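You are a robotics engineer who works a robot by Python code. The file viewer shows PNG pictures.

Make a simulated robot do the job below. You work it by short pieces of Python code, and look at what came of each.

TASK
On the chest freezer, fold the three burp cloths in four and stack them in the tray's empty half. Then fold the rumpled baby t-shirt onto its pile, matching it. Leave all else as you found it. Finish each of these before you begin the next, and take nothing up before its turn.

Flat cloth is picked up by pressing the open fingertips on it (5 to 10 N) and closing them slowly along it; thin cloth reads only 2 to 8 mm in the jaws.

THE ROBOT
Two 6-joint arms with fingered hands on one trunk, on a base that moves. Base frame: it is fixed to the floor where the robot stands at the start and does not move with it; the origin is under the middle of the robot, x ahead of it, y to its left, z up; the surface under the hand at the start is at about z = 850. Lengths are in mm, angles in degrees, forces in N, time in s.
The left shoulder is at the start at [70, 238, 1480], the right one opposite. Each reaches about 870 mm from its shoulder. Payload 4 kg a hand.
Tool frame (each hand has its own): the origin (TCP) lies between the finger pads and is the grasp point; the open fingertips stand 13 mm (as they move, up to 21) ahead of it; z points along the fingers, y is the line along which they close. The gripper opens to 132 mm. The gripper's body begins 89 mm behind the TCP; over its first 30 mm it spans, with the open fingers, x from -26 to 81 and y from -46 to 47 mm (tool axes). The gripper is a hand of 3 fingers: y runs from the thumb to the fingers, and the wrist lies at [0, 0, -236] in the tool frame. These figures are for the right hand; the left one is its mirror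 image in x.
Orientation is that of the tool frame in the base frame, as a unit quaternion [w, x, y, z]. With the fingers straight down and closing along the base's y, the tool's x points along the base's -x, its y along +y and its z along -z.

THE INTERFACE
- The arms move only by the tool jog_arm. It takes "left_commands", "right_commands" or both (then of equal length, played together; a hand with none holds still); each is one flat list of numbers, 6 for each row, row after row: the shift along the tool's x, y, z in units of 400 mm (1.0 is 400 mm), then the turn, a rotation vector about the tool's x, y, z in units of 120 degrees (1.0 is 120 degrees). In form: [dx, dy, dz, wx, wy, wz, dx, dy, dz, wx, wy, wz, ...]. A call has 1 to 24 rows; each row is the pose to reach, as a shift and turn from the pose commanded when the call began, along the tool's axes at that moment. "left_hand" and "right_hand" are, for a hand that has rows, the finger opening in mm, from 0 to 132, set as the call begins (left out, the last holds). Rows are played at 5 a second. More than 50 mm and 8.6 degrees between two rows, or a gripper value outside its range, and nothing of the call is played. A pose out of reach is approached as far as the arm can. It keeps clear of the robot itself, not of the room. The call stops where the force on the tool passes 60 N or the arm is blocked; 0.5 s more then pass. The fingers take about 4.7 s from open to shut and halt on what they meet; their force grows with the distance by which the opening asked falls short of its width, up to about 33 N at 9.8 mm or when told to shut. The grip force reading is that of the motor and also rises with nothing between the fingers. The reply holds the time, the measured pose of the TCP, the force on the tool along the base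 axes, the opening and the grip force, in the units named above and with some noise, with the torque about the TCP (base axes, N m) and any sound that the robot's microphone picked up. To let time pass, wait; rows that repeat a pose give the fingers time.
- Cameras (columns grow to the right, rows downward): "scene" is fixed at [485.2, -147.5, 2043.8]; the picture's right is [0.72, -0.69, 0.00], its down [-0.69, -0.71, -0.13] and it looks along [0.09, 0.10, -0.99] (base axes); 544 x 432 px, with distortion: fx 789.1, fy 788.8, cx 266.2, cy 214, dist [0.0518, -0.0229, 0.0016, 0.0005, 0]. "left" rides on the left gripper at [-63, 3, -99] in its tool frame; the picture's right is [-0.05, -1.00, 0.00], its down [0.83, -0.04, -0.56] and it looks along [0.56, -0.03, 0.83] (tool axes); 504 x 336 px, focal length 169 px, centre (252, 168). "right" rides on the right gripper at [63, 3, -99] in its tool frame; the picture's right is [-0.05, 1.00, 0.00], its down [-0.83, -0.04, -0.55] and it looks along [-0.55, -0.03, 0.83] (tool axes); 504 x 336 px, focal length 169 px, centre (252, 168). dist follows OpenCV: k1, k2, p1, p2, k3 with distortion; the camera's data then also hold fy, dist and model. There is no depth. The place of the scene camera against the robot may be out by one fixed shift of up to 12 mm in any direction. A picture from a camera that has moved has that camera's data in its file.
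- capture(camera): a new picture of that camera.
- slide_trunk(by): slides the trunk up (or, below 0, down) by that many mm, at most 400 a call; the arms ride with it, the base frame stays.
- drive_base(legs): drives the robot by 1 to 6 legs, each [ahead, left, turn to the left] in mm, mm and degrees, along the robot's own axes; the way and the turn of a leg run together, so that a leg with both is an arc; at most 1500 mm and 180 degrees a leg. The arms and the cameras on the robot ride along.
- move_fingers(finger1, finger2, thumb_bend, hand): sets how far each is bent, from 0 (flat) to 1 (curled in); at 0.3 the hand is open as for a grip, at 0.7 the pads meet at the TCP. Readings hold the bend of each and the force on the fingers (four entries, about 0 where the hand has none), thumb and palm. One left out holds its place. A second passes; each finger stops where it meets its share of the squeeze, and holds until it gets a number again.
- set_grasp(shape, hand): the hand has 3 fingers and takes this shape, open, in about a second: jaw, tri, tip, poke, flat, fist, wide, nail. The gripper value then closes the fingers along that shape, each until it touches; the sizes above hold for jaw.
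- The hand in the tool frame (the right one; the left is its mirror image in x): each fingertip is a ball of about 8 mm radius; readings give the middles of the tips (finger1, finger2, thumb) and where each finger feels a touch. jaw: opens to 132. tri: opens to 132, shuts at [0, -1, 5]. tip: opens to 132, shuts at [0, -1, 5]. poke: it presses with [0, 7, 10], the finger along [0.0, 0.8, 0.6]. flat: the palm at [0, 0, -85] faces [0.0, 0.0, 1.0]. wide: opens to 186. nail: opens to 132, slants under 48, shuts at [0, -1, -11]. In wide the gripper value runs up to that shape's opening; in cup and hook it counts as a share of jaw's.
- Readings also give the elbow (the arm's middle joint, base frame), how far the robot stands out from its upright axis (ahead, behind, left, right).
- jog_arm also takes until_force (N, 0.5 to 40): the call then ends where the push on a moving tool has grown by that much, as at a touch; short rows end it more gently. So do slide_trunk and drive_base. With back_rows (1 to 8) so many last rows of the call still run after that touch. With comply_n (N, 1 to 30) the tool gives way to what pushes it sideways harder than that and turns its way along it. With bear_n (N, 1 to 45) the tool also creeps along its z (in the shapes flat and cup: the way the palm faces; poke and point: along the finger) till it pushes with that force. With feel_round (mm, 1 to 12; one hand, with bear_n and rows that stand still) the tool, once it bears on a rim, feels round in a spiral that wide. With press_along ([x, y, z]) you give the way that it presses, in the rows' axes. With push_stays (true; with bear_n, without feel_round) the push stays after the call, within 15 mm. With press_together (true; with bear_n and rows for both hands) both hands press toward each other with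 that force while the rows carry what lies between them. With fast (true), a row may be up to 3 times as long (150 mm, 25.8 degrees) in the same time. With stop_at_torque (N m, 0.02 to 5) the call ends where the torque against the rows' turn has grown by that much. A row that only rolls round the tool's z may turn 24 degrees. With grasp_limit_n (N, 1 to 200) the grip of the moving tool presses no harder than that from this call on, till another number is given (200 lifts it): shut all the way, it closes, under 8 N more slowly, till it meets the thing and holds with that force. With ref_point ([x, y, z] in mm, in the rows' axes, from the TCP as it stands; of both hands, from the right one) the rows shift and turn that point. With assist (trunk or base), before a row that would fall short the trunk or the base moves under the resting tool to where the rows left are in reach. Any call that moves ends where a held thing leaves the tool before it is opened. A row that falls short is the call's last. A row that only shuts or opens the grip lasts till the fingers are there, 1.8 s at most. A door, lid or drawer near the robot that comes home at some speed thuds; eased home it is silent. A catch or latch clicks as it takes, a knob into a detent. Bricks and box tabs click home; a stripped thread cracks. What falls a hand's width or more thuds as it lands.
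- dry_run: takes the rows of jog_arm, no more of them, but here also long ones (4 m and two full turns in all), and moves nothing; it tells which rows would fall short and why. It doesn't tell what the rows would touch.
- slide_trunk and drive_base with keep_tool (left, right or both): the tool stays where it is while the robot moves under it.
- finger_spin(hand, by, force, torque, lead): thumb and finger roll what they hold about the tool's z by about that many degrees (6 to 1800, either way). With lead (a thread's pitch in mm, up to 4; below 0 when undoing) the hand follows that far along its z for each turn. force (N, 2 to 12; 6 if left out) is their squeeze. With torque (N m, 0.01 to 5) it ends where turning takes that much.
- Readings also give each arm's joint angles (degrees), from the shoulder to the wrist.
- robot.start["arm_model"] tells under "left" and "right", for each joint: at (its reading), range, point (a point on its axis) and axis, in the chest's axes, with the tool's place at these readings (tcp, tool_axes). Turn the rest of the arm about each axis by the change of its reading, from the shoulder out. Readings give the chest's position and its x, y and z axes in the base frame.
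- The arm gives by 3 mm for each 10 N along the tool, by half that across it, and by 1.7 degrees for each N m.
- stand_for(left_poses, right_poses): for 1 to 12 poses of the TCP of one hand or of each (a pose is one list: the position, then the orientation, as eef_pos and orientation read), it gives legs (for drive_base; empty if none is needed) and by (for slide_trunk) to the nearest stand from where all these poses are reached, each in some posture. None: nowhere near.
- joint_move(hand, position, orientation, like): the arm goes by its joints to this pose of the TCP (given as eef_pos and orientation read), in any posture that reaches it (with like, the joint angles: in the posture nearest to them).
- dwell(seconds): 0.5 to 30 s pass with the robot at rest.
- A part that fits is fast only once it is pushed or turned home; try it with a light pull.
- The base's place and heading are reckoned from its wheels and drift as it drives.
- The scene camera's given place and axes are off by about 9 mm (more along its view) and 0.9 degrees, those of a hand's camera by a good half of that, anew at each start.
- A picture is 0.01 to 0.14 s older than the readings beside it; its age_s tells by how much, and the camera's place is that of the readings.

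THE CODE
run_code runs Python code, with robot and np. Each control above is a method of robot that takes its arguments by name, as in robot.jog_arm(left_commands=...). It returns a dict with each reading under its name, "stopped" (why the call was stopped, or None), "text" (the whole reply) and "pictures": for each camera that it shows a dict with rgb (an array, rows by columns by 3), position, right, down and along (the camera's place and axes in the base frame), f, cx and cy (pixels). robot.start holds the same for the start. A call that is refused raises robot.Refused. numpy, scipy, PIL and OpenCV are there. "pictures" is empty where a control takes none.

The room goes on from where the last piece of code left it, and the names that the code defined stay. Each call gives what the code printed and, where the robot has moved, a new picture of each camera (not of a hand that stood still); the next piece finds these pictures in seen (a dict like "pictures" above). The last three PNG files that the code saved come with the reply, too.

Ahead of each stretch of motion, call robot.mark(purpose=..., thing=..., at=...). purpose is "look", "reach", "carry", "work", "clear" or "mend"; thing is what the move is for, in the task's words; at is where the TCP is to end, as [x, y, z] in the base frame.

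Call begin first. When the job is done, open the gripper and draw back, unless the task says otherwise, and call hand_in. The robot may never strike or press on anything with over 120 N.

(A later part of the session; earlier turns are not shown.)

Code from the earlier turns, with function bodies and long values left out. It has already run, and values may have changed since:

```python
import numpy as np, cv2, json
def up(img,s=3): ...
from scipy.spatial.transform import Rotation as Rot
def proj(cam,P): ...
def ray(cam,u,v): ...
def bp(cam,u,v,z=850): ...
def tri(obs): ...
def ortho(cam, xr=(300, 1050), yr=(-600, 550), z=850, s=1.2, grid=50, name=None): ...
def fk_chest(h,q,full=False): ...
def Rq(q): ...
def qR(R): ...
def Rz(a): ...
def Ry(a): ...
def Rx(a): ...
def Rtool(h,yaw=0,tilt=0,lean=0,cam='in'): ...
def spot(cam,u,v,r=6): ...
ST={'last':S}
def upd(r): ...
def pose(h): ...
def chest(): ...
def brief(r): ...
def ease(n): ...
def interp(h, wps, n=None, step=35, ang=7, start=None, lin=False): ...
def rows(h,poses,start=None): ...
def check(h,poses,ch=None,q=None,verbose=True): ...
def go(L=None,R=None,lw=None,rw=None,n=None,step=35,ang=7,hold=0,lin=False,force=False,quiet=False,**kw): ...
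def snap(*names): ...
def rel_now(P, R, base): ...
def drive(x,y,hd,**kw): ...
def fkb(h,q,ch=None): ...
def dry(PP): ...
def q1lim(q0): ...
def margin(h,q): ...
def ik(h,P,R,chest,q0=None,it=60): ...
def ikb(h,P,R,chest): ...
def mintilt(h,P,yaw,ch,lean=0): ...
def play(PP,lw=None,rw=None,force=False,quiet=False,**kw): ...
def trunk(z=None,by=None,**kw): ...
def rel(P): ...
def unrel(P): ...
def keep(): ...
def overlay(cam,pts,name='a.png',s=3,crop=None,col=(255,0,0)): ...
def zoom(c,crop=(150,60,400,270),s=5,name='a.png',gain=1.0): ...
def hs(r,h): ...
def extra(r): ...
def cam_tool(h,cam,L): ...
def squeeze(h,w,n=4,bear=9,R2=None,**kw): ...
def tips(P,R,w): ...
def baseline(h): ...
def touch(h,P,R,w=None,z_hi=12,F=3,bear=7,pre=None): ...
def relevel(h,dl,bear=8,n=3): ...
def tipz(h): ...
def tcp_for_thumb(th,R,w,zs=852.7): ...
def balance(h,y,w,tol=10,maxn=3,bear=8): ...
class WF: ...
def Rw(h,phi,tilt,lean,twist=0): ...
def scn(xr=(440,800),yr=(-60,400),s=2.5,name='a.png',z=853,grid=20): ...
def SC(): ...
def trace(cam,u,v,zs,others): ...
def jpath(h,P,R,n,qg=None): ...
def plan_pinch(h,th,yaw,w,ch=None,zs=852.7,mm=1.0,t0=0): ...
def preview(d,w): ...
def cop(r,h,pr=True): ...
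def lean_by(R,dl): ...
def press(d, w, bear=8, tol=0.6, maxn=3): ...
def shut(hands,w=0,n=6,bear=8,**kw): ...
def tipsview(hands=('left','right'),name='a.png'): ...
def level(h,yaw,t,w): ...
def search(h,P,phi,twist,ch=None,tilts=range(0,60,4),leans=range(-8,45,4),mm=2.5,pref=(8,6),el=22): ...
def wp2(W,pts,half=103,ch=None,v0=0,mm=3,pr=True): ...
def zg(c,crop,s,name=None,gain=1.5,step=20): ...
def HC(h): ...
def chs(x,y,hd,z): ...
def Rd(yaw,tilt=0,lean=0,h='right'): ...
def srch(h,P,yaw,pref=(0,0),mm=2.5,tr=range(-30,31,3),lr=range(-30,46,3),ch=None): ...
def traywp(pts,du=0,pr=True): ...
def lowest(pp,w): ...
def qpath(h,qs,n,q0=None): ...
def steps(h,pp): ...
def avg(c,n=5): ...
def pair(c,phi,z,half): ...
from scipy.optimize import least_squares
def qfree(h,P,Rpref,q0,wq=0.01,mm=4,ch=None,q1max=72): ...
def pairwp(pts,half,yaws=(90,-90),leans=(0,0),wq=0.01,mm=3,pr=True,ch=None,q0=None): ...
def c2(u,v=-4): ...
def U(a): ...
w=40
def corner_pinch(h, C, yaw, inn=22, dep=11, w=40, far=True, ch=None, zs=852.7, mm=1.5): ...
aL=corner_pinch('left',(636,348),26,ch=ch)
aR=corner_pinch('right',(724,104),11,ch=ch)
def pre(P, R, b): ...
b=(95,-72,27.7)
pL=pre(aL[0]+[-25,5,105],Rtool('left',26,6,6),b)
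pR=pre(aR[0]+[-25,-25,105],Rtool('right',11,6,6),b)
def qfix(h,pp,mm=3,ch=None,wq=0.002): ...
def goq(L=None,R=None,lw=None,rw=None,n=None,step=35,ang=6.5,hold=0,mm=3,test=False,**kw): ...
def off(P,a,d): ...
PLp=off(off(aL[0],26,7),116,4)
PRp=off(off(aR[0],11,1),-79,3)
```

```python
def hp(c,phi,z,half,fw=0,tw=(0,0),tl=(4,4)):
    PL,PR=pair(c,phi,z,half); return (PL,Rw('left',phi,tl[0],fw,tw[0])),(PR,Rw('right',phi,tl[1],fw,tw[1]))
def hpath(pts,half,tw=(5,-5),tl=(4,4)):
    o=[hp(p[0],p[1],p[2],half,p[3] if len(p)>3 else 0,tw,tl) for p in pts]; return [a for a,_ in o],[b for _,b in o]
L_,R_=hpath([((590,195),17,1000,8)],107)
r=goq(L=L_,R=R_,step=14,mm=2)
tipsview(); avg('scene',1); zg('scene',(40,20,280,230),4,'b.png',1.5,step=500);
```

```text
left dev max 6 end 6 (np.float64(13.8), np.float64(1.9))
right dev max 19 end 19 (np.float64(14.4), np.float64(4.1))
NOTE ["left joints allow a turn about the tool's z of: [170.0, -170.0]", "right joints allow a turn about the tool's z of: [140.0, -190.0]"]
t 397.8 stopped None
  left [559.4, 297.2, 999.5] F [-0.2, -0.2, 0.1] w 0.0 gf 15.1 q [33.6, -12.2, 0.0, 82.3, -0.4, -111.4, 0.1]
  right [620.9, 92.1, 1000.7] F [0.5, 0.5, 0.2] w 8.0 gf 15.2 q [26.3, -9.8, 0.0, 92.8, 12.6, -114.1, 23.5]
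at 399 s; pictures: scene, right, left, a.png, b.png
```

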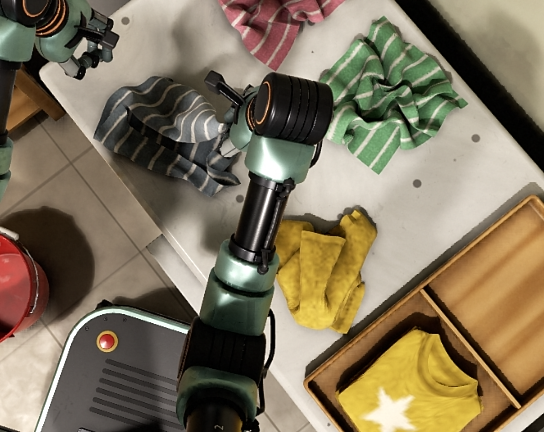

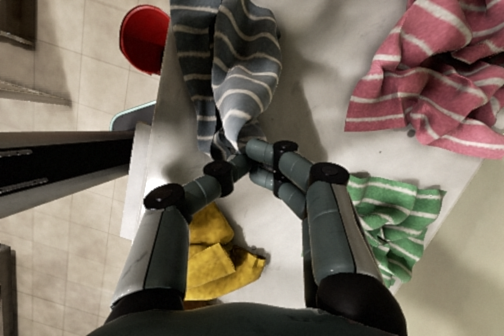

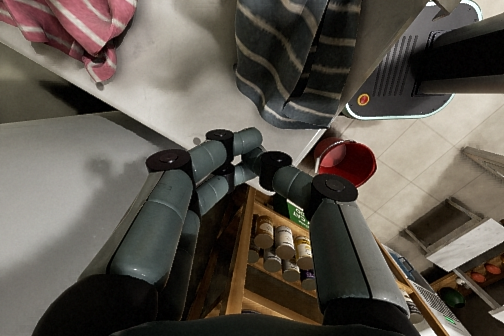

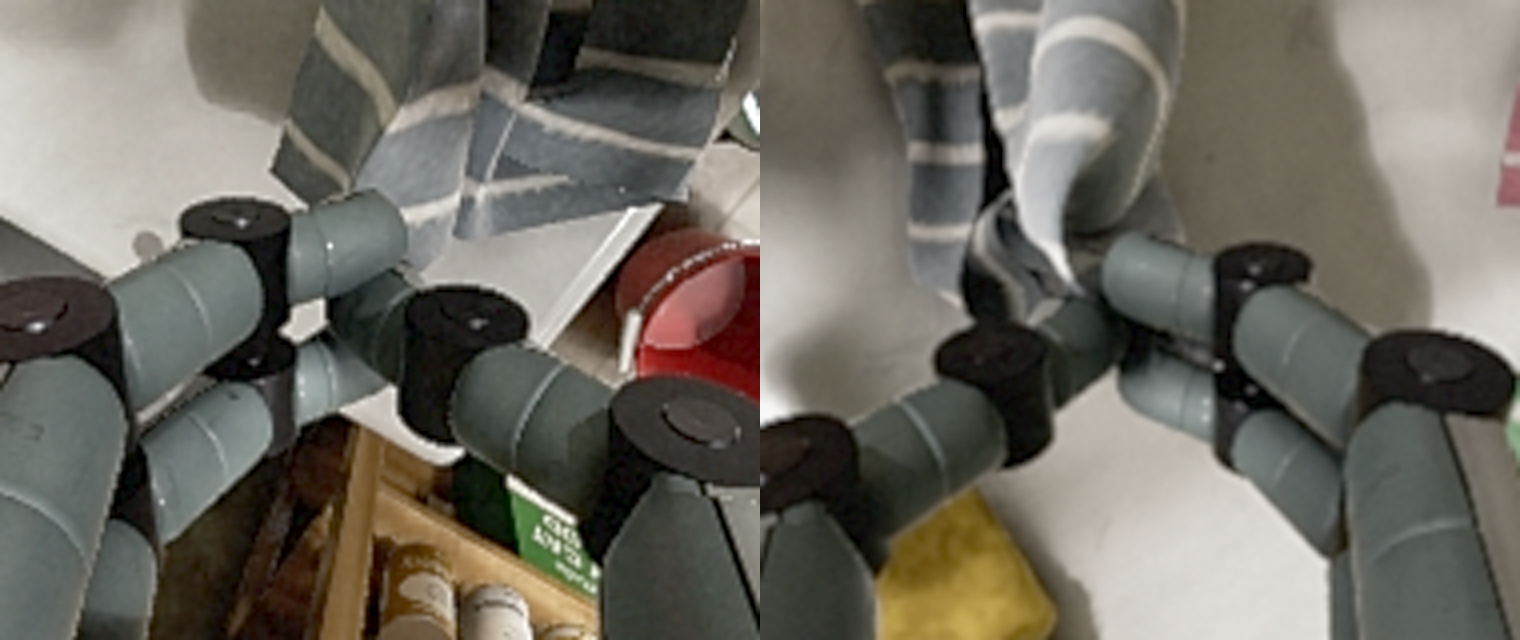

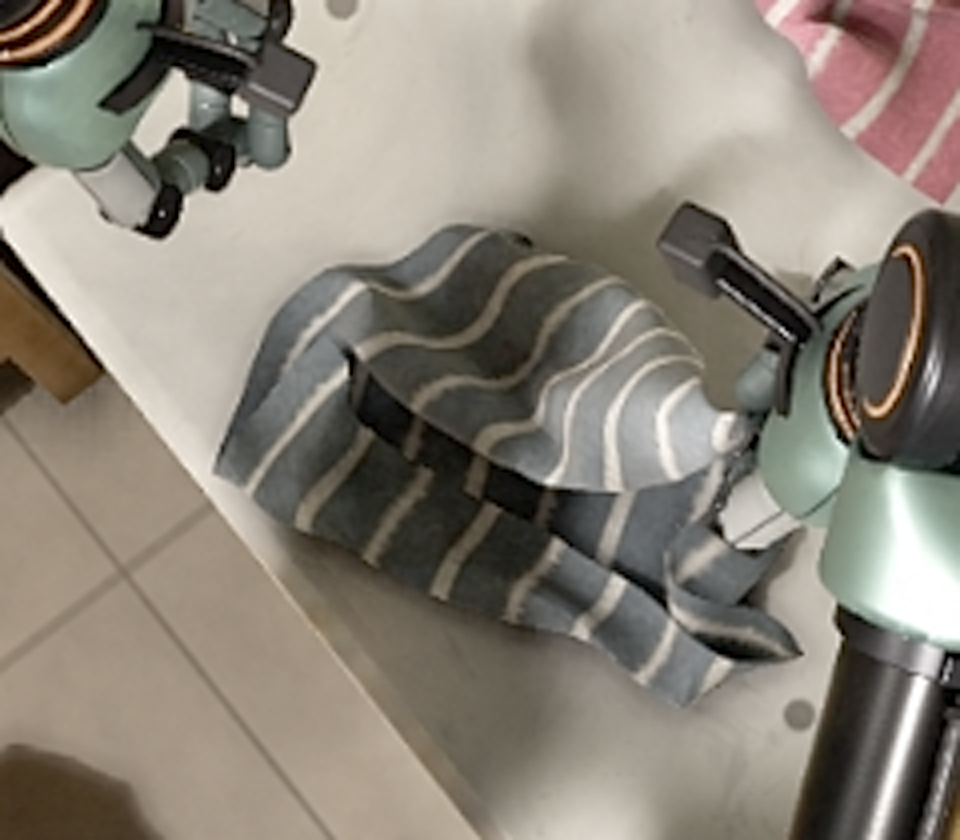

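```python
avg('left',4); zg('left',(200,0,380,150),5.5,'a.png',1.6,step=20)
c=HC('left'); print([bp(c,u,v,854).round() for u,v in ((229,122),(243,130),(232,110),(240,80),(263,147))]); scn((460,700),(120,360),4,'b.png');
```

```text
[array([602., 320., 854.]), array([578., 322., 854.]), array([604., 302., 854.]), array([609., 260., 854.]), array([538., 333., 854.])]
at 399 s; pictures: a.png, b.png
```

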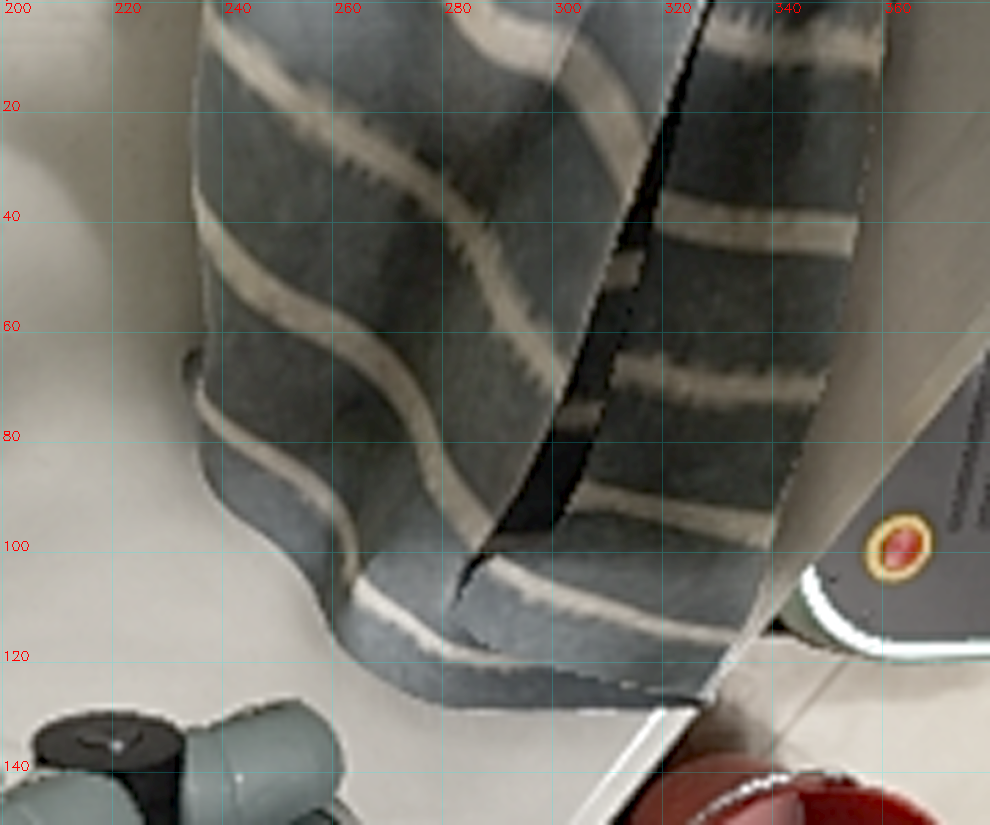

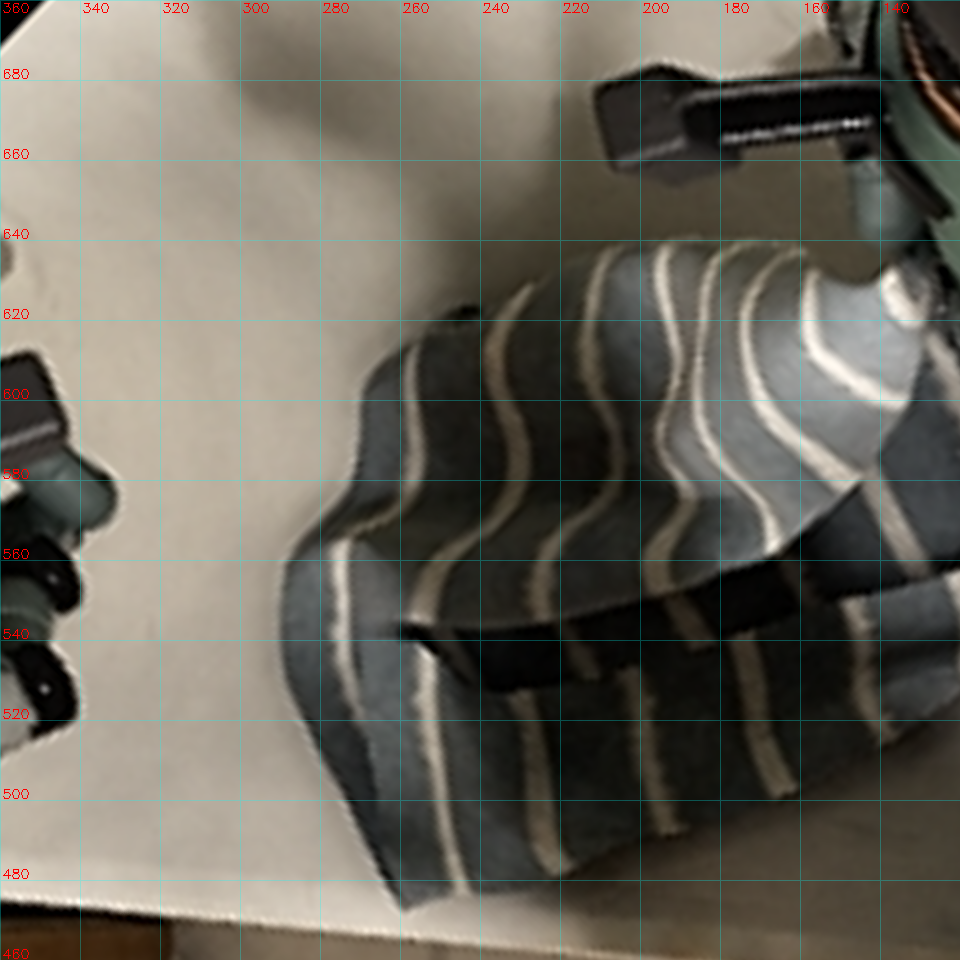

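```python
w=52; yaw=18; cpt=np.array([607,249]); a=plan_pinch('left',cpt-U(yaw)*(w/2+8.5),yaw,w,zs=852.0); print(a[0].round(),a[2])
robot.mark(purpose='mend',thing='blue burp cloth: left corner again',at=a[0].tolist())
r=goq(L=[(a[0]+[0,3,42],a[1])],lw=w,step=20,mm=1.5,hold=2)
preview({'left':a[:2]},w+6)
```

```text
[607. 250. 867.] 14
NOTE ["left joints allow a turn about the tool's z of: [170.0, -170.0]"]
t 401.0 stopped None
  left [606.3, 252.7, 909.0] F [-0.4, -0.5, 0.2] w 52.1 gf 0.1 q [39.2, -14.1, 0.0, 54.8, 3.1, -92.9, -0.8]
  right [621.1, 92.2, 1000.5] F [0.2, 0.8, -0.1] w 8.0 gf 14.8 q [26.4, -9.8, 0.0, 92.8, 12.6, -114.1, 23.5]
at 401 s; pictures: scene, left, a.png
```

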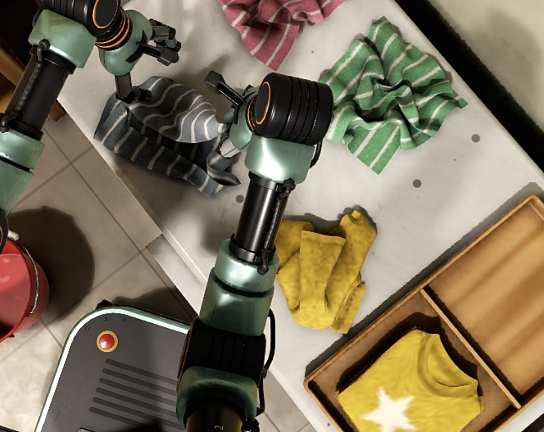

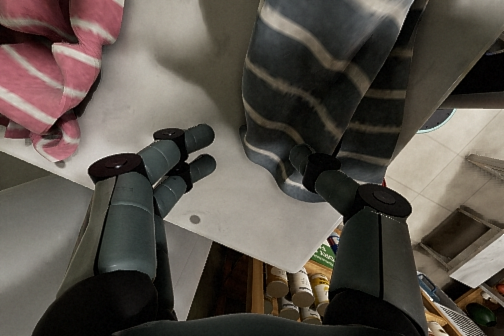

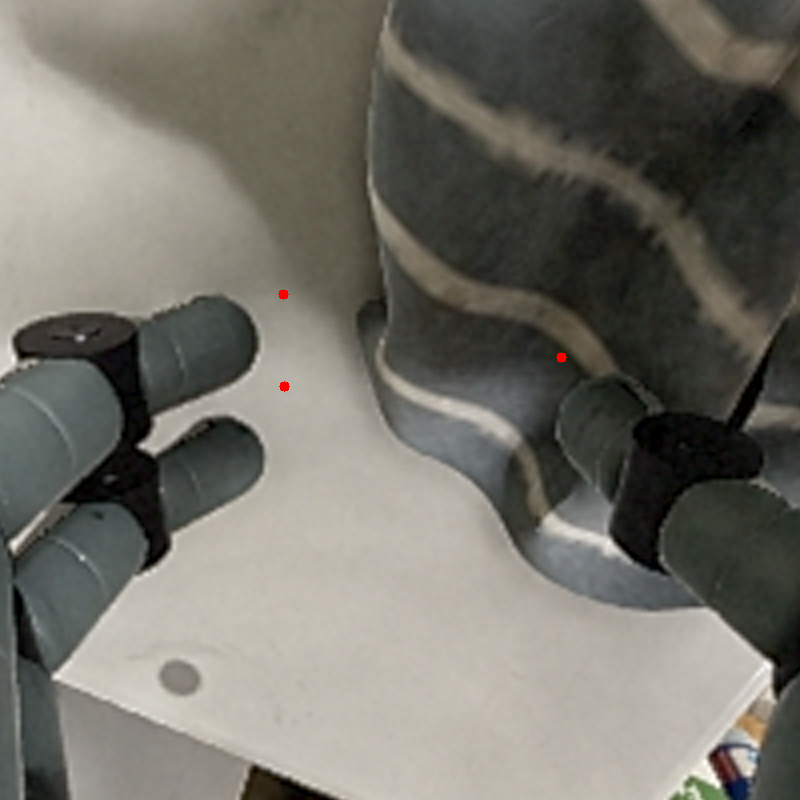

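```python
Pp=off(a[0],yaw,1)
r=go(L=[(Pp+[0,0,14],a[1])],step=14,quiet=True,force=True)
press({'left':(Pp,a[1])},w,bear=6,maxn=1)
r=shut(['left'],16,6,bear=6,grasp_limit_n=15)
r=shut(['left'],0,4,bear=4,grasp_limit_n=15)
tipsview(('left',))
r=goq(L=[(pose('left')[0]+[-6,8,45],None)],step=12,mm=1.5)
tipsview(('left',),'b.png')
```

```text
left cop -1.3 Fz -7.1 z 866.3 lean 2.3 w 51.9 ff [0.0, 3.5, 0.0, 0.1, 3.9, 0.0]
[] 405.9
left [609.1, 249.3, 865.2] F [-0.1, 0.3, 7.7] w 10.3 gf 1.1 ff [0.0, 5.9, 0.0, 0.0, 1.5, 0.0] tips [[-12.1, 11.6, 4.4], [12.5, 12.3, 2.7], [-0.5, -11.8, 2.6]] touch [None, [15.9, 11.3, 12.5], [5.1, -13.2, 14.4]]
[] 407.1
left [609.3, 249.2, 864.9] F [1.1, 0.1, 3.9] w 8.6 gf 15.1 ff [0.0, 3.7, 0.1, 0.1, 0.0, 0.0] tips [[-12.4, 8.6, 4.3], [12.0, 9.1, 3.6], [-0.4, -6.9, 0.9]] touch [None, [16.1, 7.3, 11.8], None]
NOTE ["left joints allow a turn about the tool's z of: [170.0, -170.0]"]
t 408.5 stopped None
  left [601.4, 256.7, 908.2] F [0.0, -0.5, 0.0] w 5.1 gf 7.3 q [38.4, -13.6, 0.0, 56.2, 3.4, -93.5, -1.2]
  right [620.9, 92.5, 1000.4] F [-0.1, 0.8, 0.1] w 8.0 gf 15.3 q [26.3, -9.9, 0.0, 92.7, 12.6, -114.1, 23.5]
at 409 s; pictures: scene, left, a.png, b.png
```

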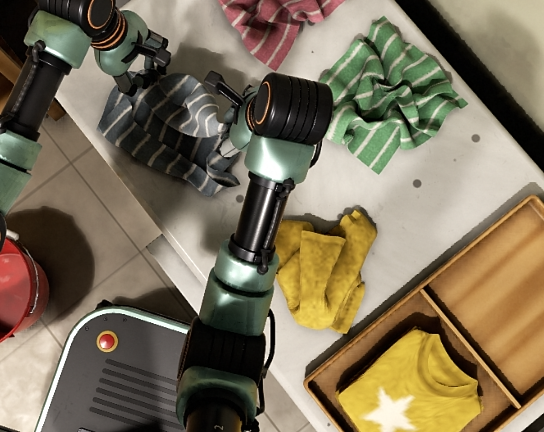

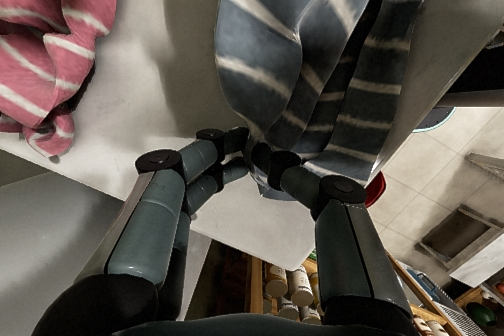

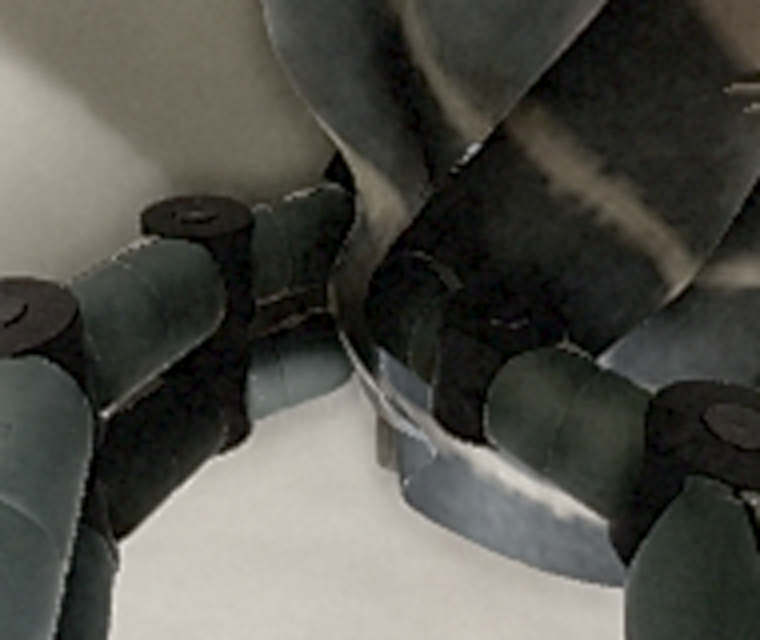

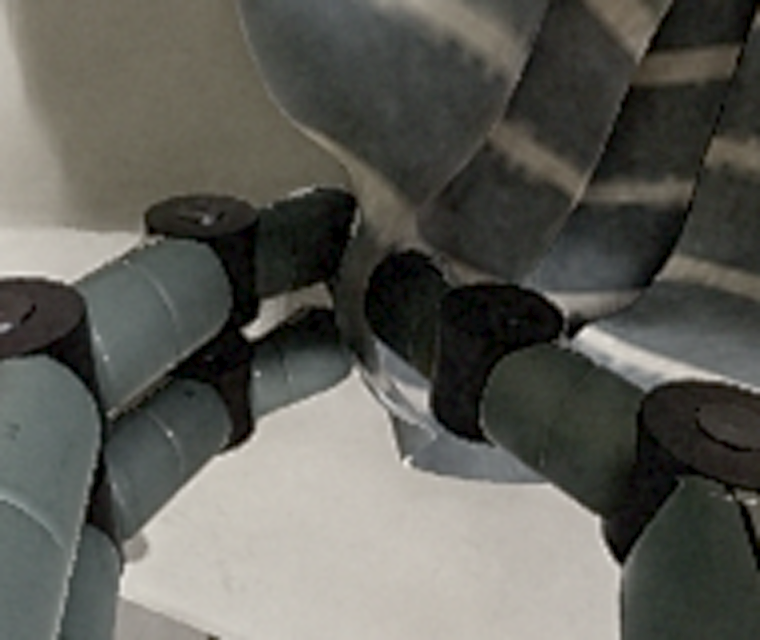

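```python
L_,R_=hpath([((590,185),14,1040,15)],100)
robot.mark(purpose='work',thing='blue burp cloth: lift and shake out',at=L_[-1][0].tolist())
r=goq(L=L_,R=R_,step=14,mm=2,lw=0)
avg('scene',1);avg('left',1);avg('right',1); zg('scene',(20,20,280,230),4,'b.png',1.5,step=500); zg('left',(130,0,390,220),3.5,'a.png',1.6,step=500); zg('right',(130,0,390,220),3.5,'c.png',1.6,step=500);
```

```text
left dev max 11 end 11 (np.float64(15.8), np.float64(1.2))
right dev max 24 end 24 (np.float64(4.6), np.float64(1.3))
NOTE ["left joints allow a turn about the tool's z of: [170.0, -170.0]", "right joints allow a turn about the tool's z of: [140.0, -190.0]"]
t 411.4 stopped None
  left [566.1, 283.1, 1040.1] F [-0.4, -0.6, -0.3] w 4.4 gf 6.7 q [33.4, -11.7, 0.0, 89.3, 6.9, -113.7, -1.9]
  right [614.2, 88.7, 1040.1] F [0.0, 0.9, 0.1] w 5.9 gf 15.0 q [22.2, -9.2, 0.0, 105.4, 16.9, -113.5, 25.7]
at 412 s; pictures: scene, right, left, b.png, a.png, c.png
```

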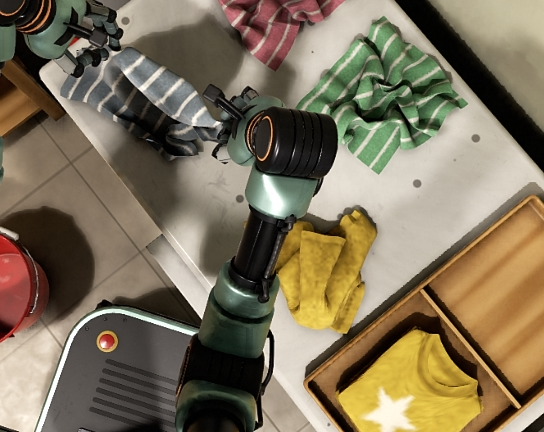

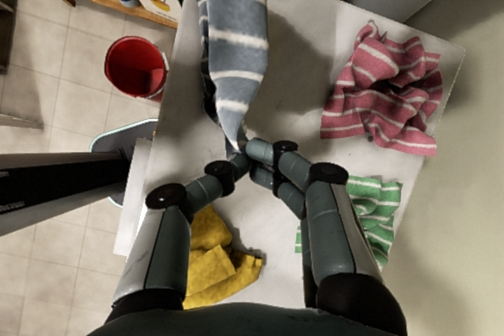

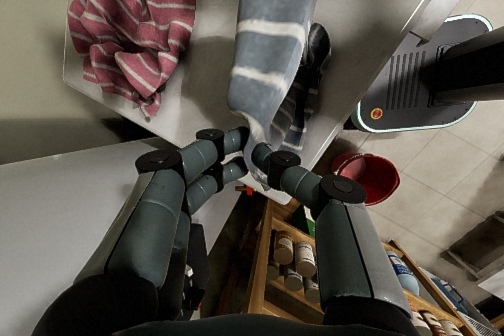

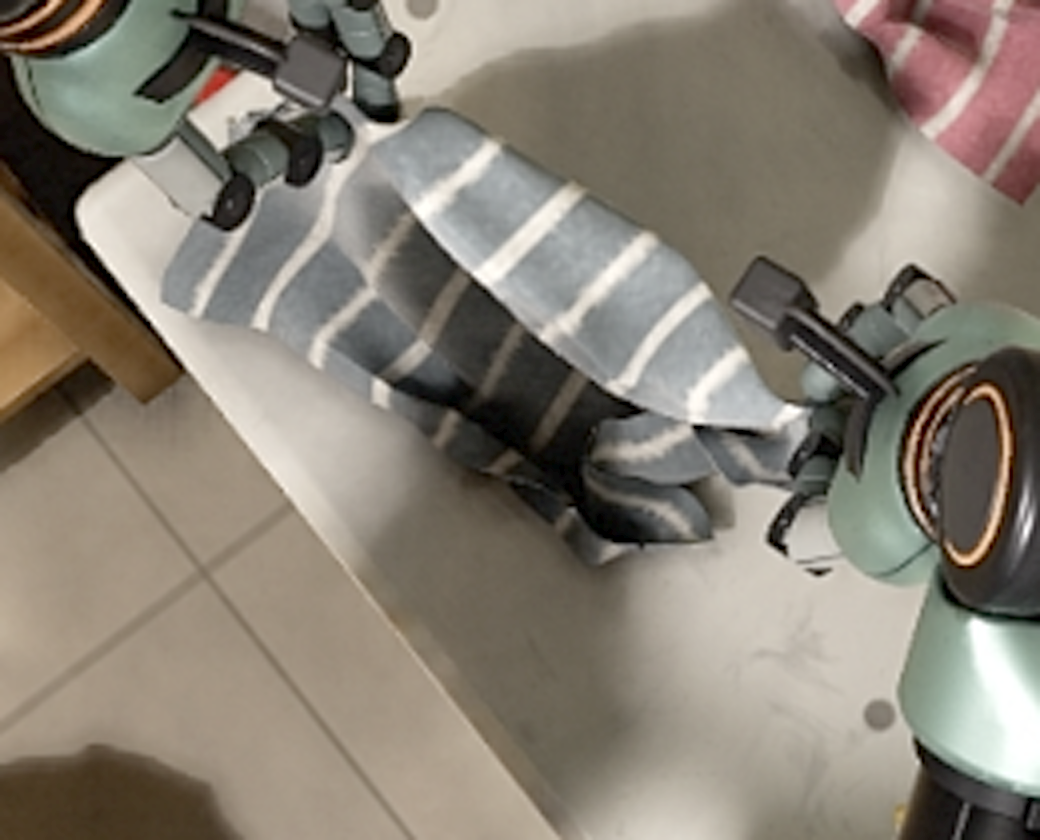

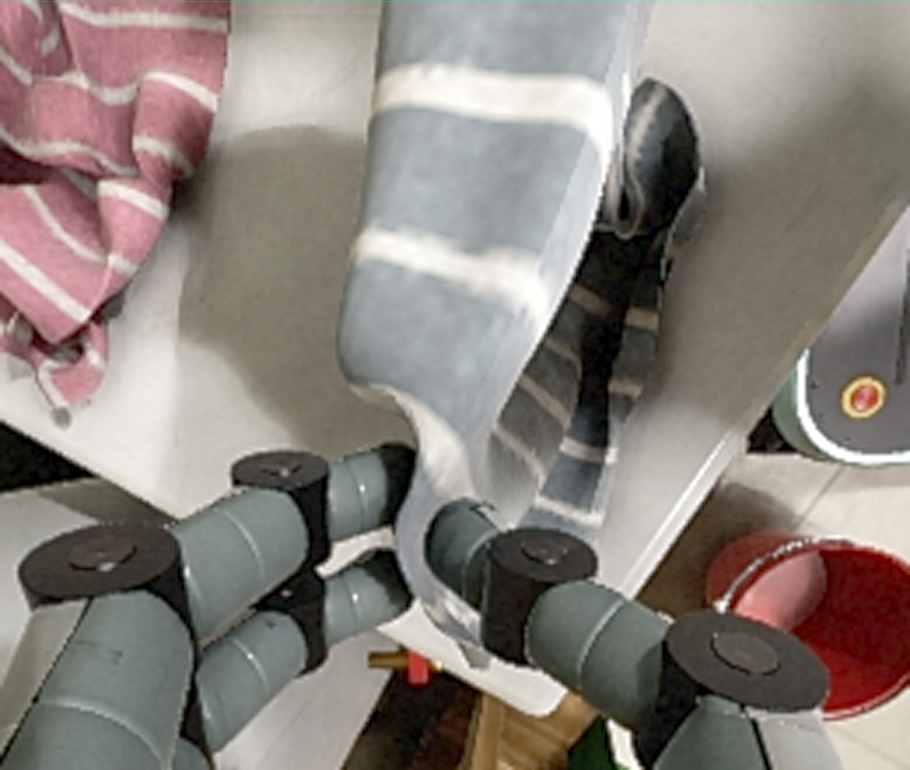

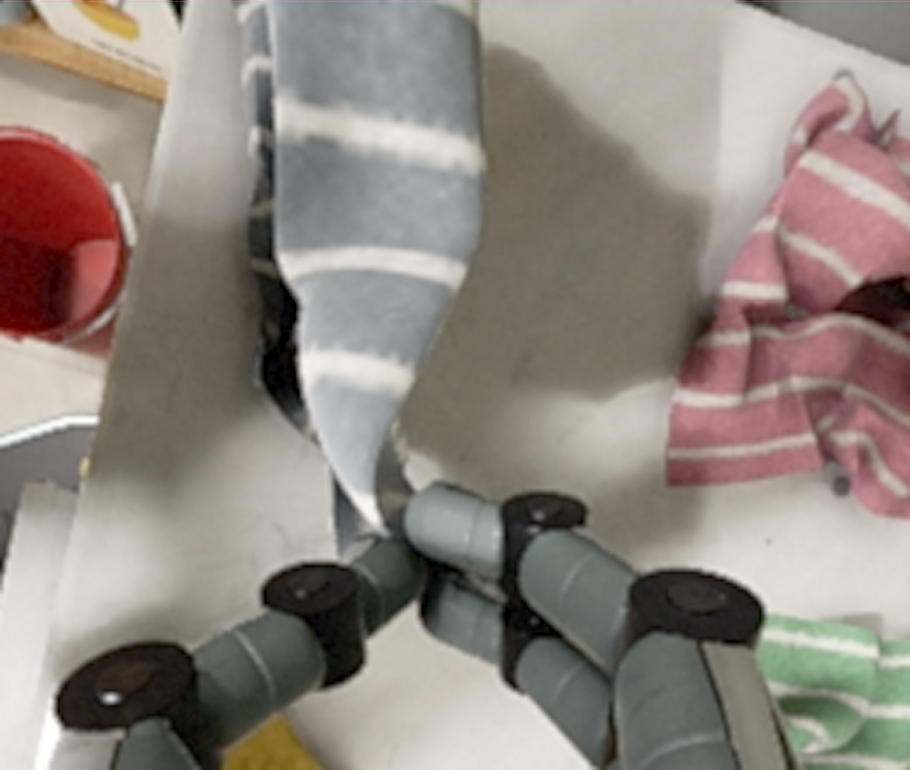

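```python
drive(-90,-80,27)
r=upd(robot.dwell(seconds=1.0))
avg('scene',1);avg('left',1);avg('right',1); zg('scene',(0,80,210,290),4.5,'b.png',1.5,step=500); zg('left',(130,0,390,220),3.5,'a.png',1.6,step=500); zg('right',(130,0,390,220),3.5,'c.png',1.6,step=500);
```

```text
t 414.1 stopped None
  left [385.5, 272.2, 1040.0] F [0.0, -0.5, -0.1] w 4.4 gf 6.7 q [33.4, -11.8, 0.0, 89.2, 6.8, -113.7, -1.9]
  right [431.9, 77.5, 1039.6] F [0.3, 0.7, 0.1] w 3.0 gf 15.5 q [22.1, -9.2, 0.0, 105.4, 16.7, -113.4, 25.5]
[-90.0, -78.9, 26.7] [-86.4, -76.8, 1365.2]
at 415 s; pictures: scene, right, left, b.png, a.png, c.png
```

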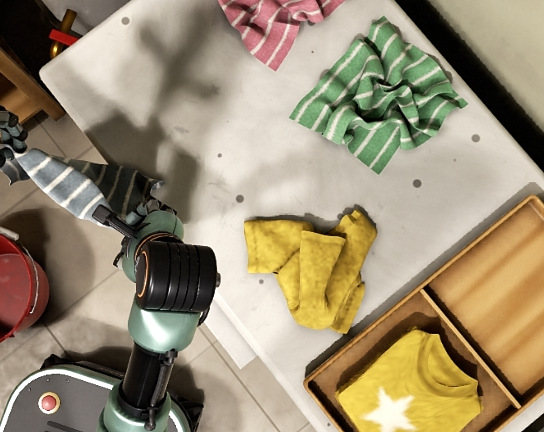

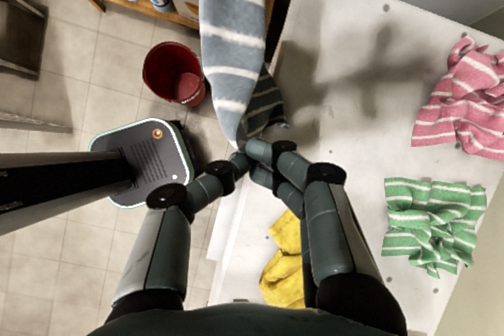

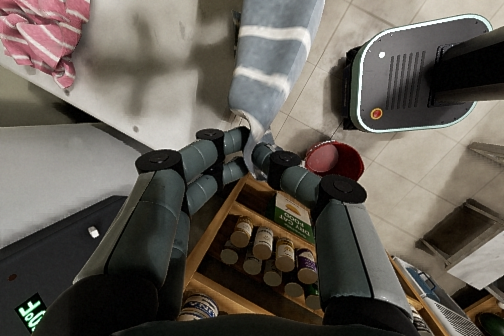

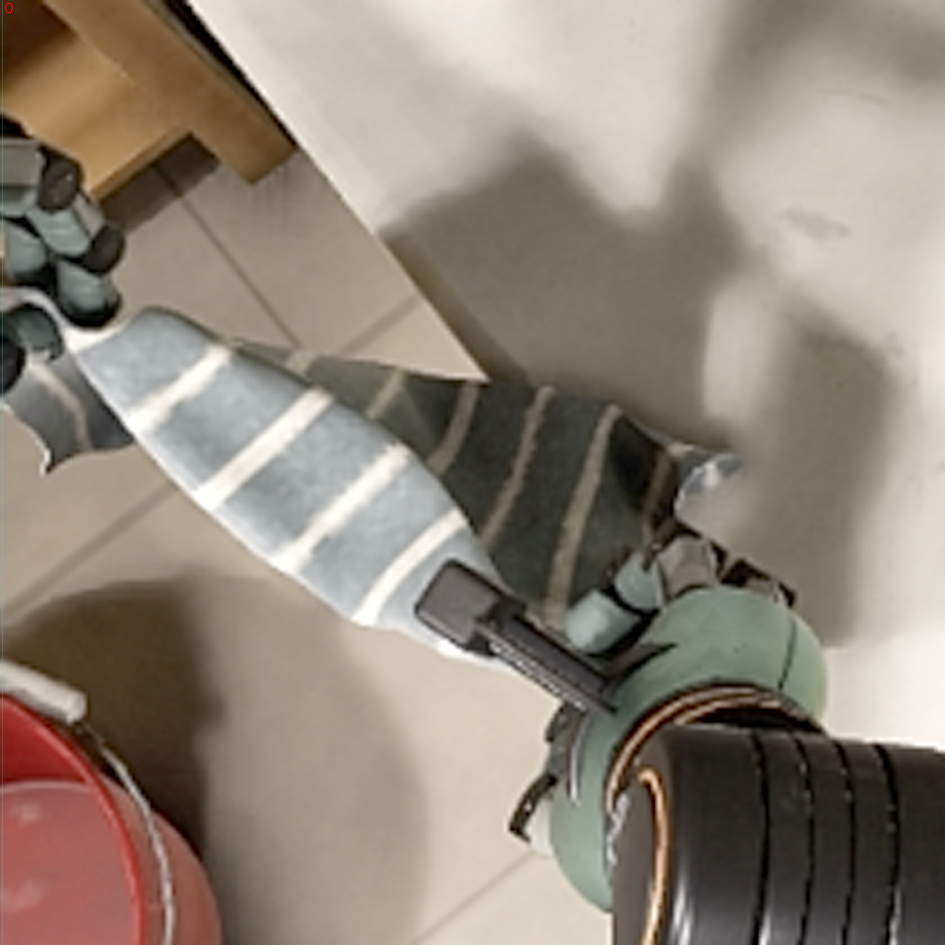

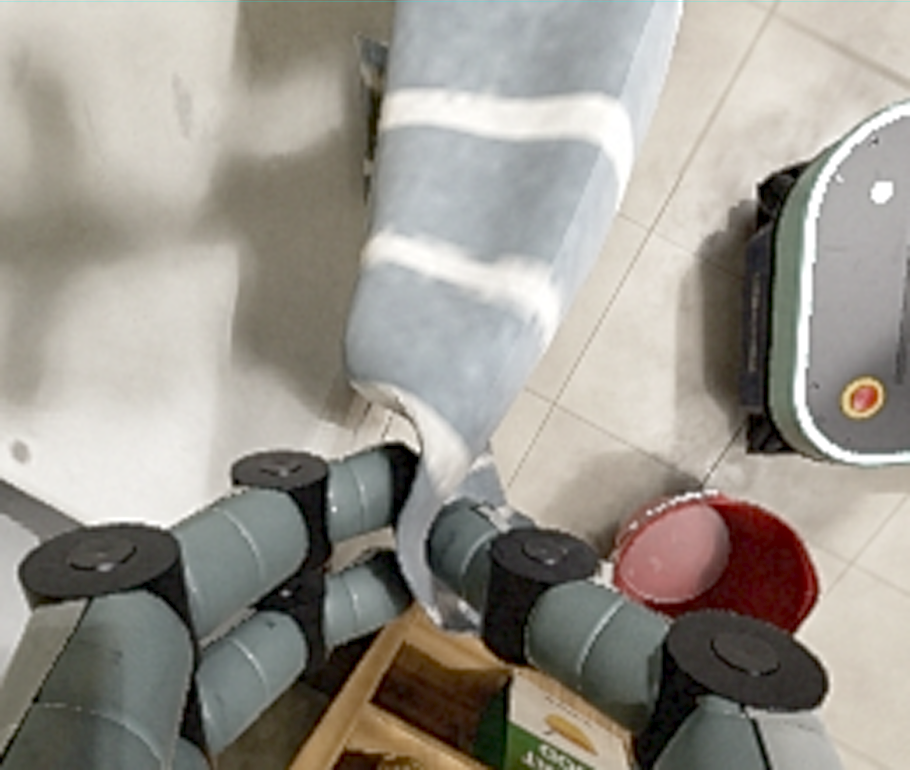

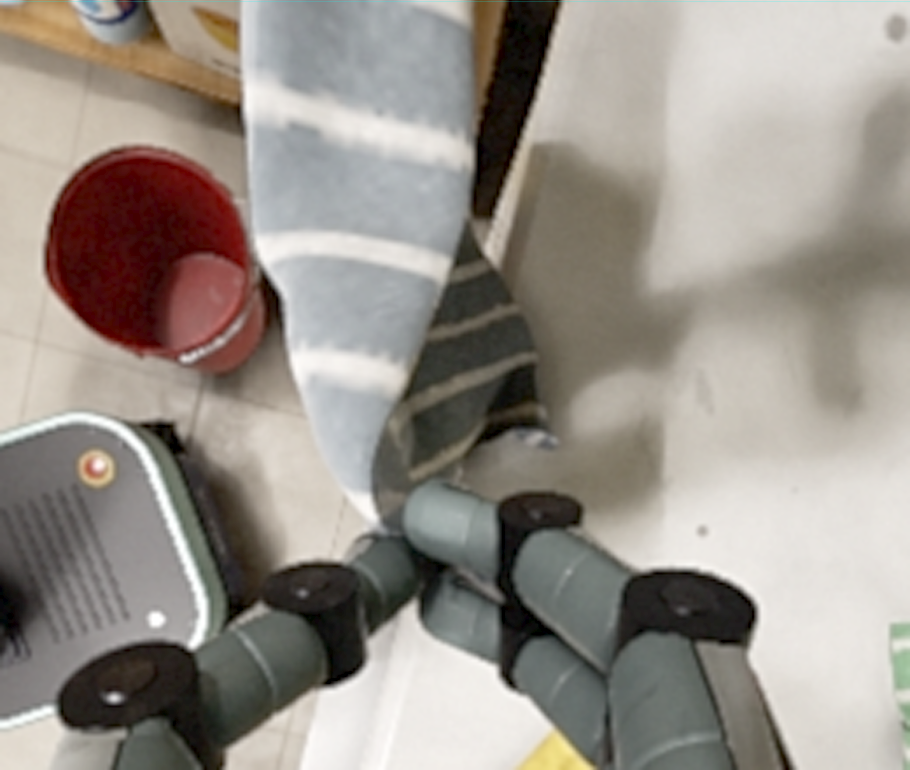

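```python
L_,R_=hpath([((385,180),4,1095,15)],98)
r=goq(L=L_,R=R_,step=12,mm=2,hold=3)
avg('scene',1);avg('left',1);avg('right',1); zg('scene',(0,80,210,290),4.5,'b.png',1.5,step=500); zg('left',(130,0,390,220),3.5,'a.png',1.6,step=500); zg('right',(130,0,390,220),3.5,'c.png',1.6,step=500);
```

```text
left dev max 13 end 13 (np.float64(9.9), np.float64(3.0))
right dev max 38 end 38 (np.float64(12.2), np.float64(3.6))
NOTE ["left joints allow a turn about the tool's z of: [160.0, -180.0]", "right joints allow a turn about the tool's z of: [130.0, -200.0]"]
t 417.3 stopped None
  left [378.6, 277.6, 1094.4] F [0.0, -0.3, -0.1] w 4.6 gf 6.5 q [29.7, -11.6, 0.0, 104.6, 8.6, -113.4, -7.2]
  right [391.5, 82.4, 1095.0] F [0.1, 1.2, 0.1] w 3.0 gf 14.6 q [17.5, -7.9, 0.0, 119.0, 30.1, -113.7, 35.0]
at 418 s; pictures: scene, right, left, b.png, a.png, c.png
```

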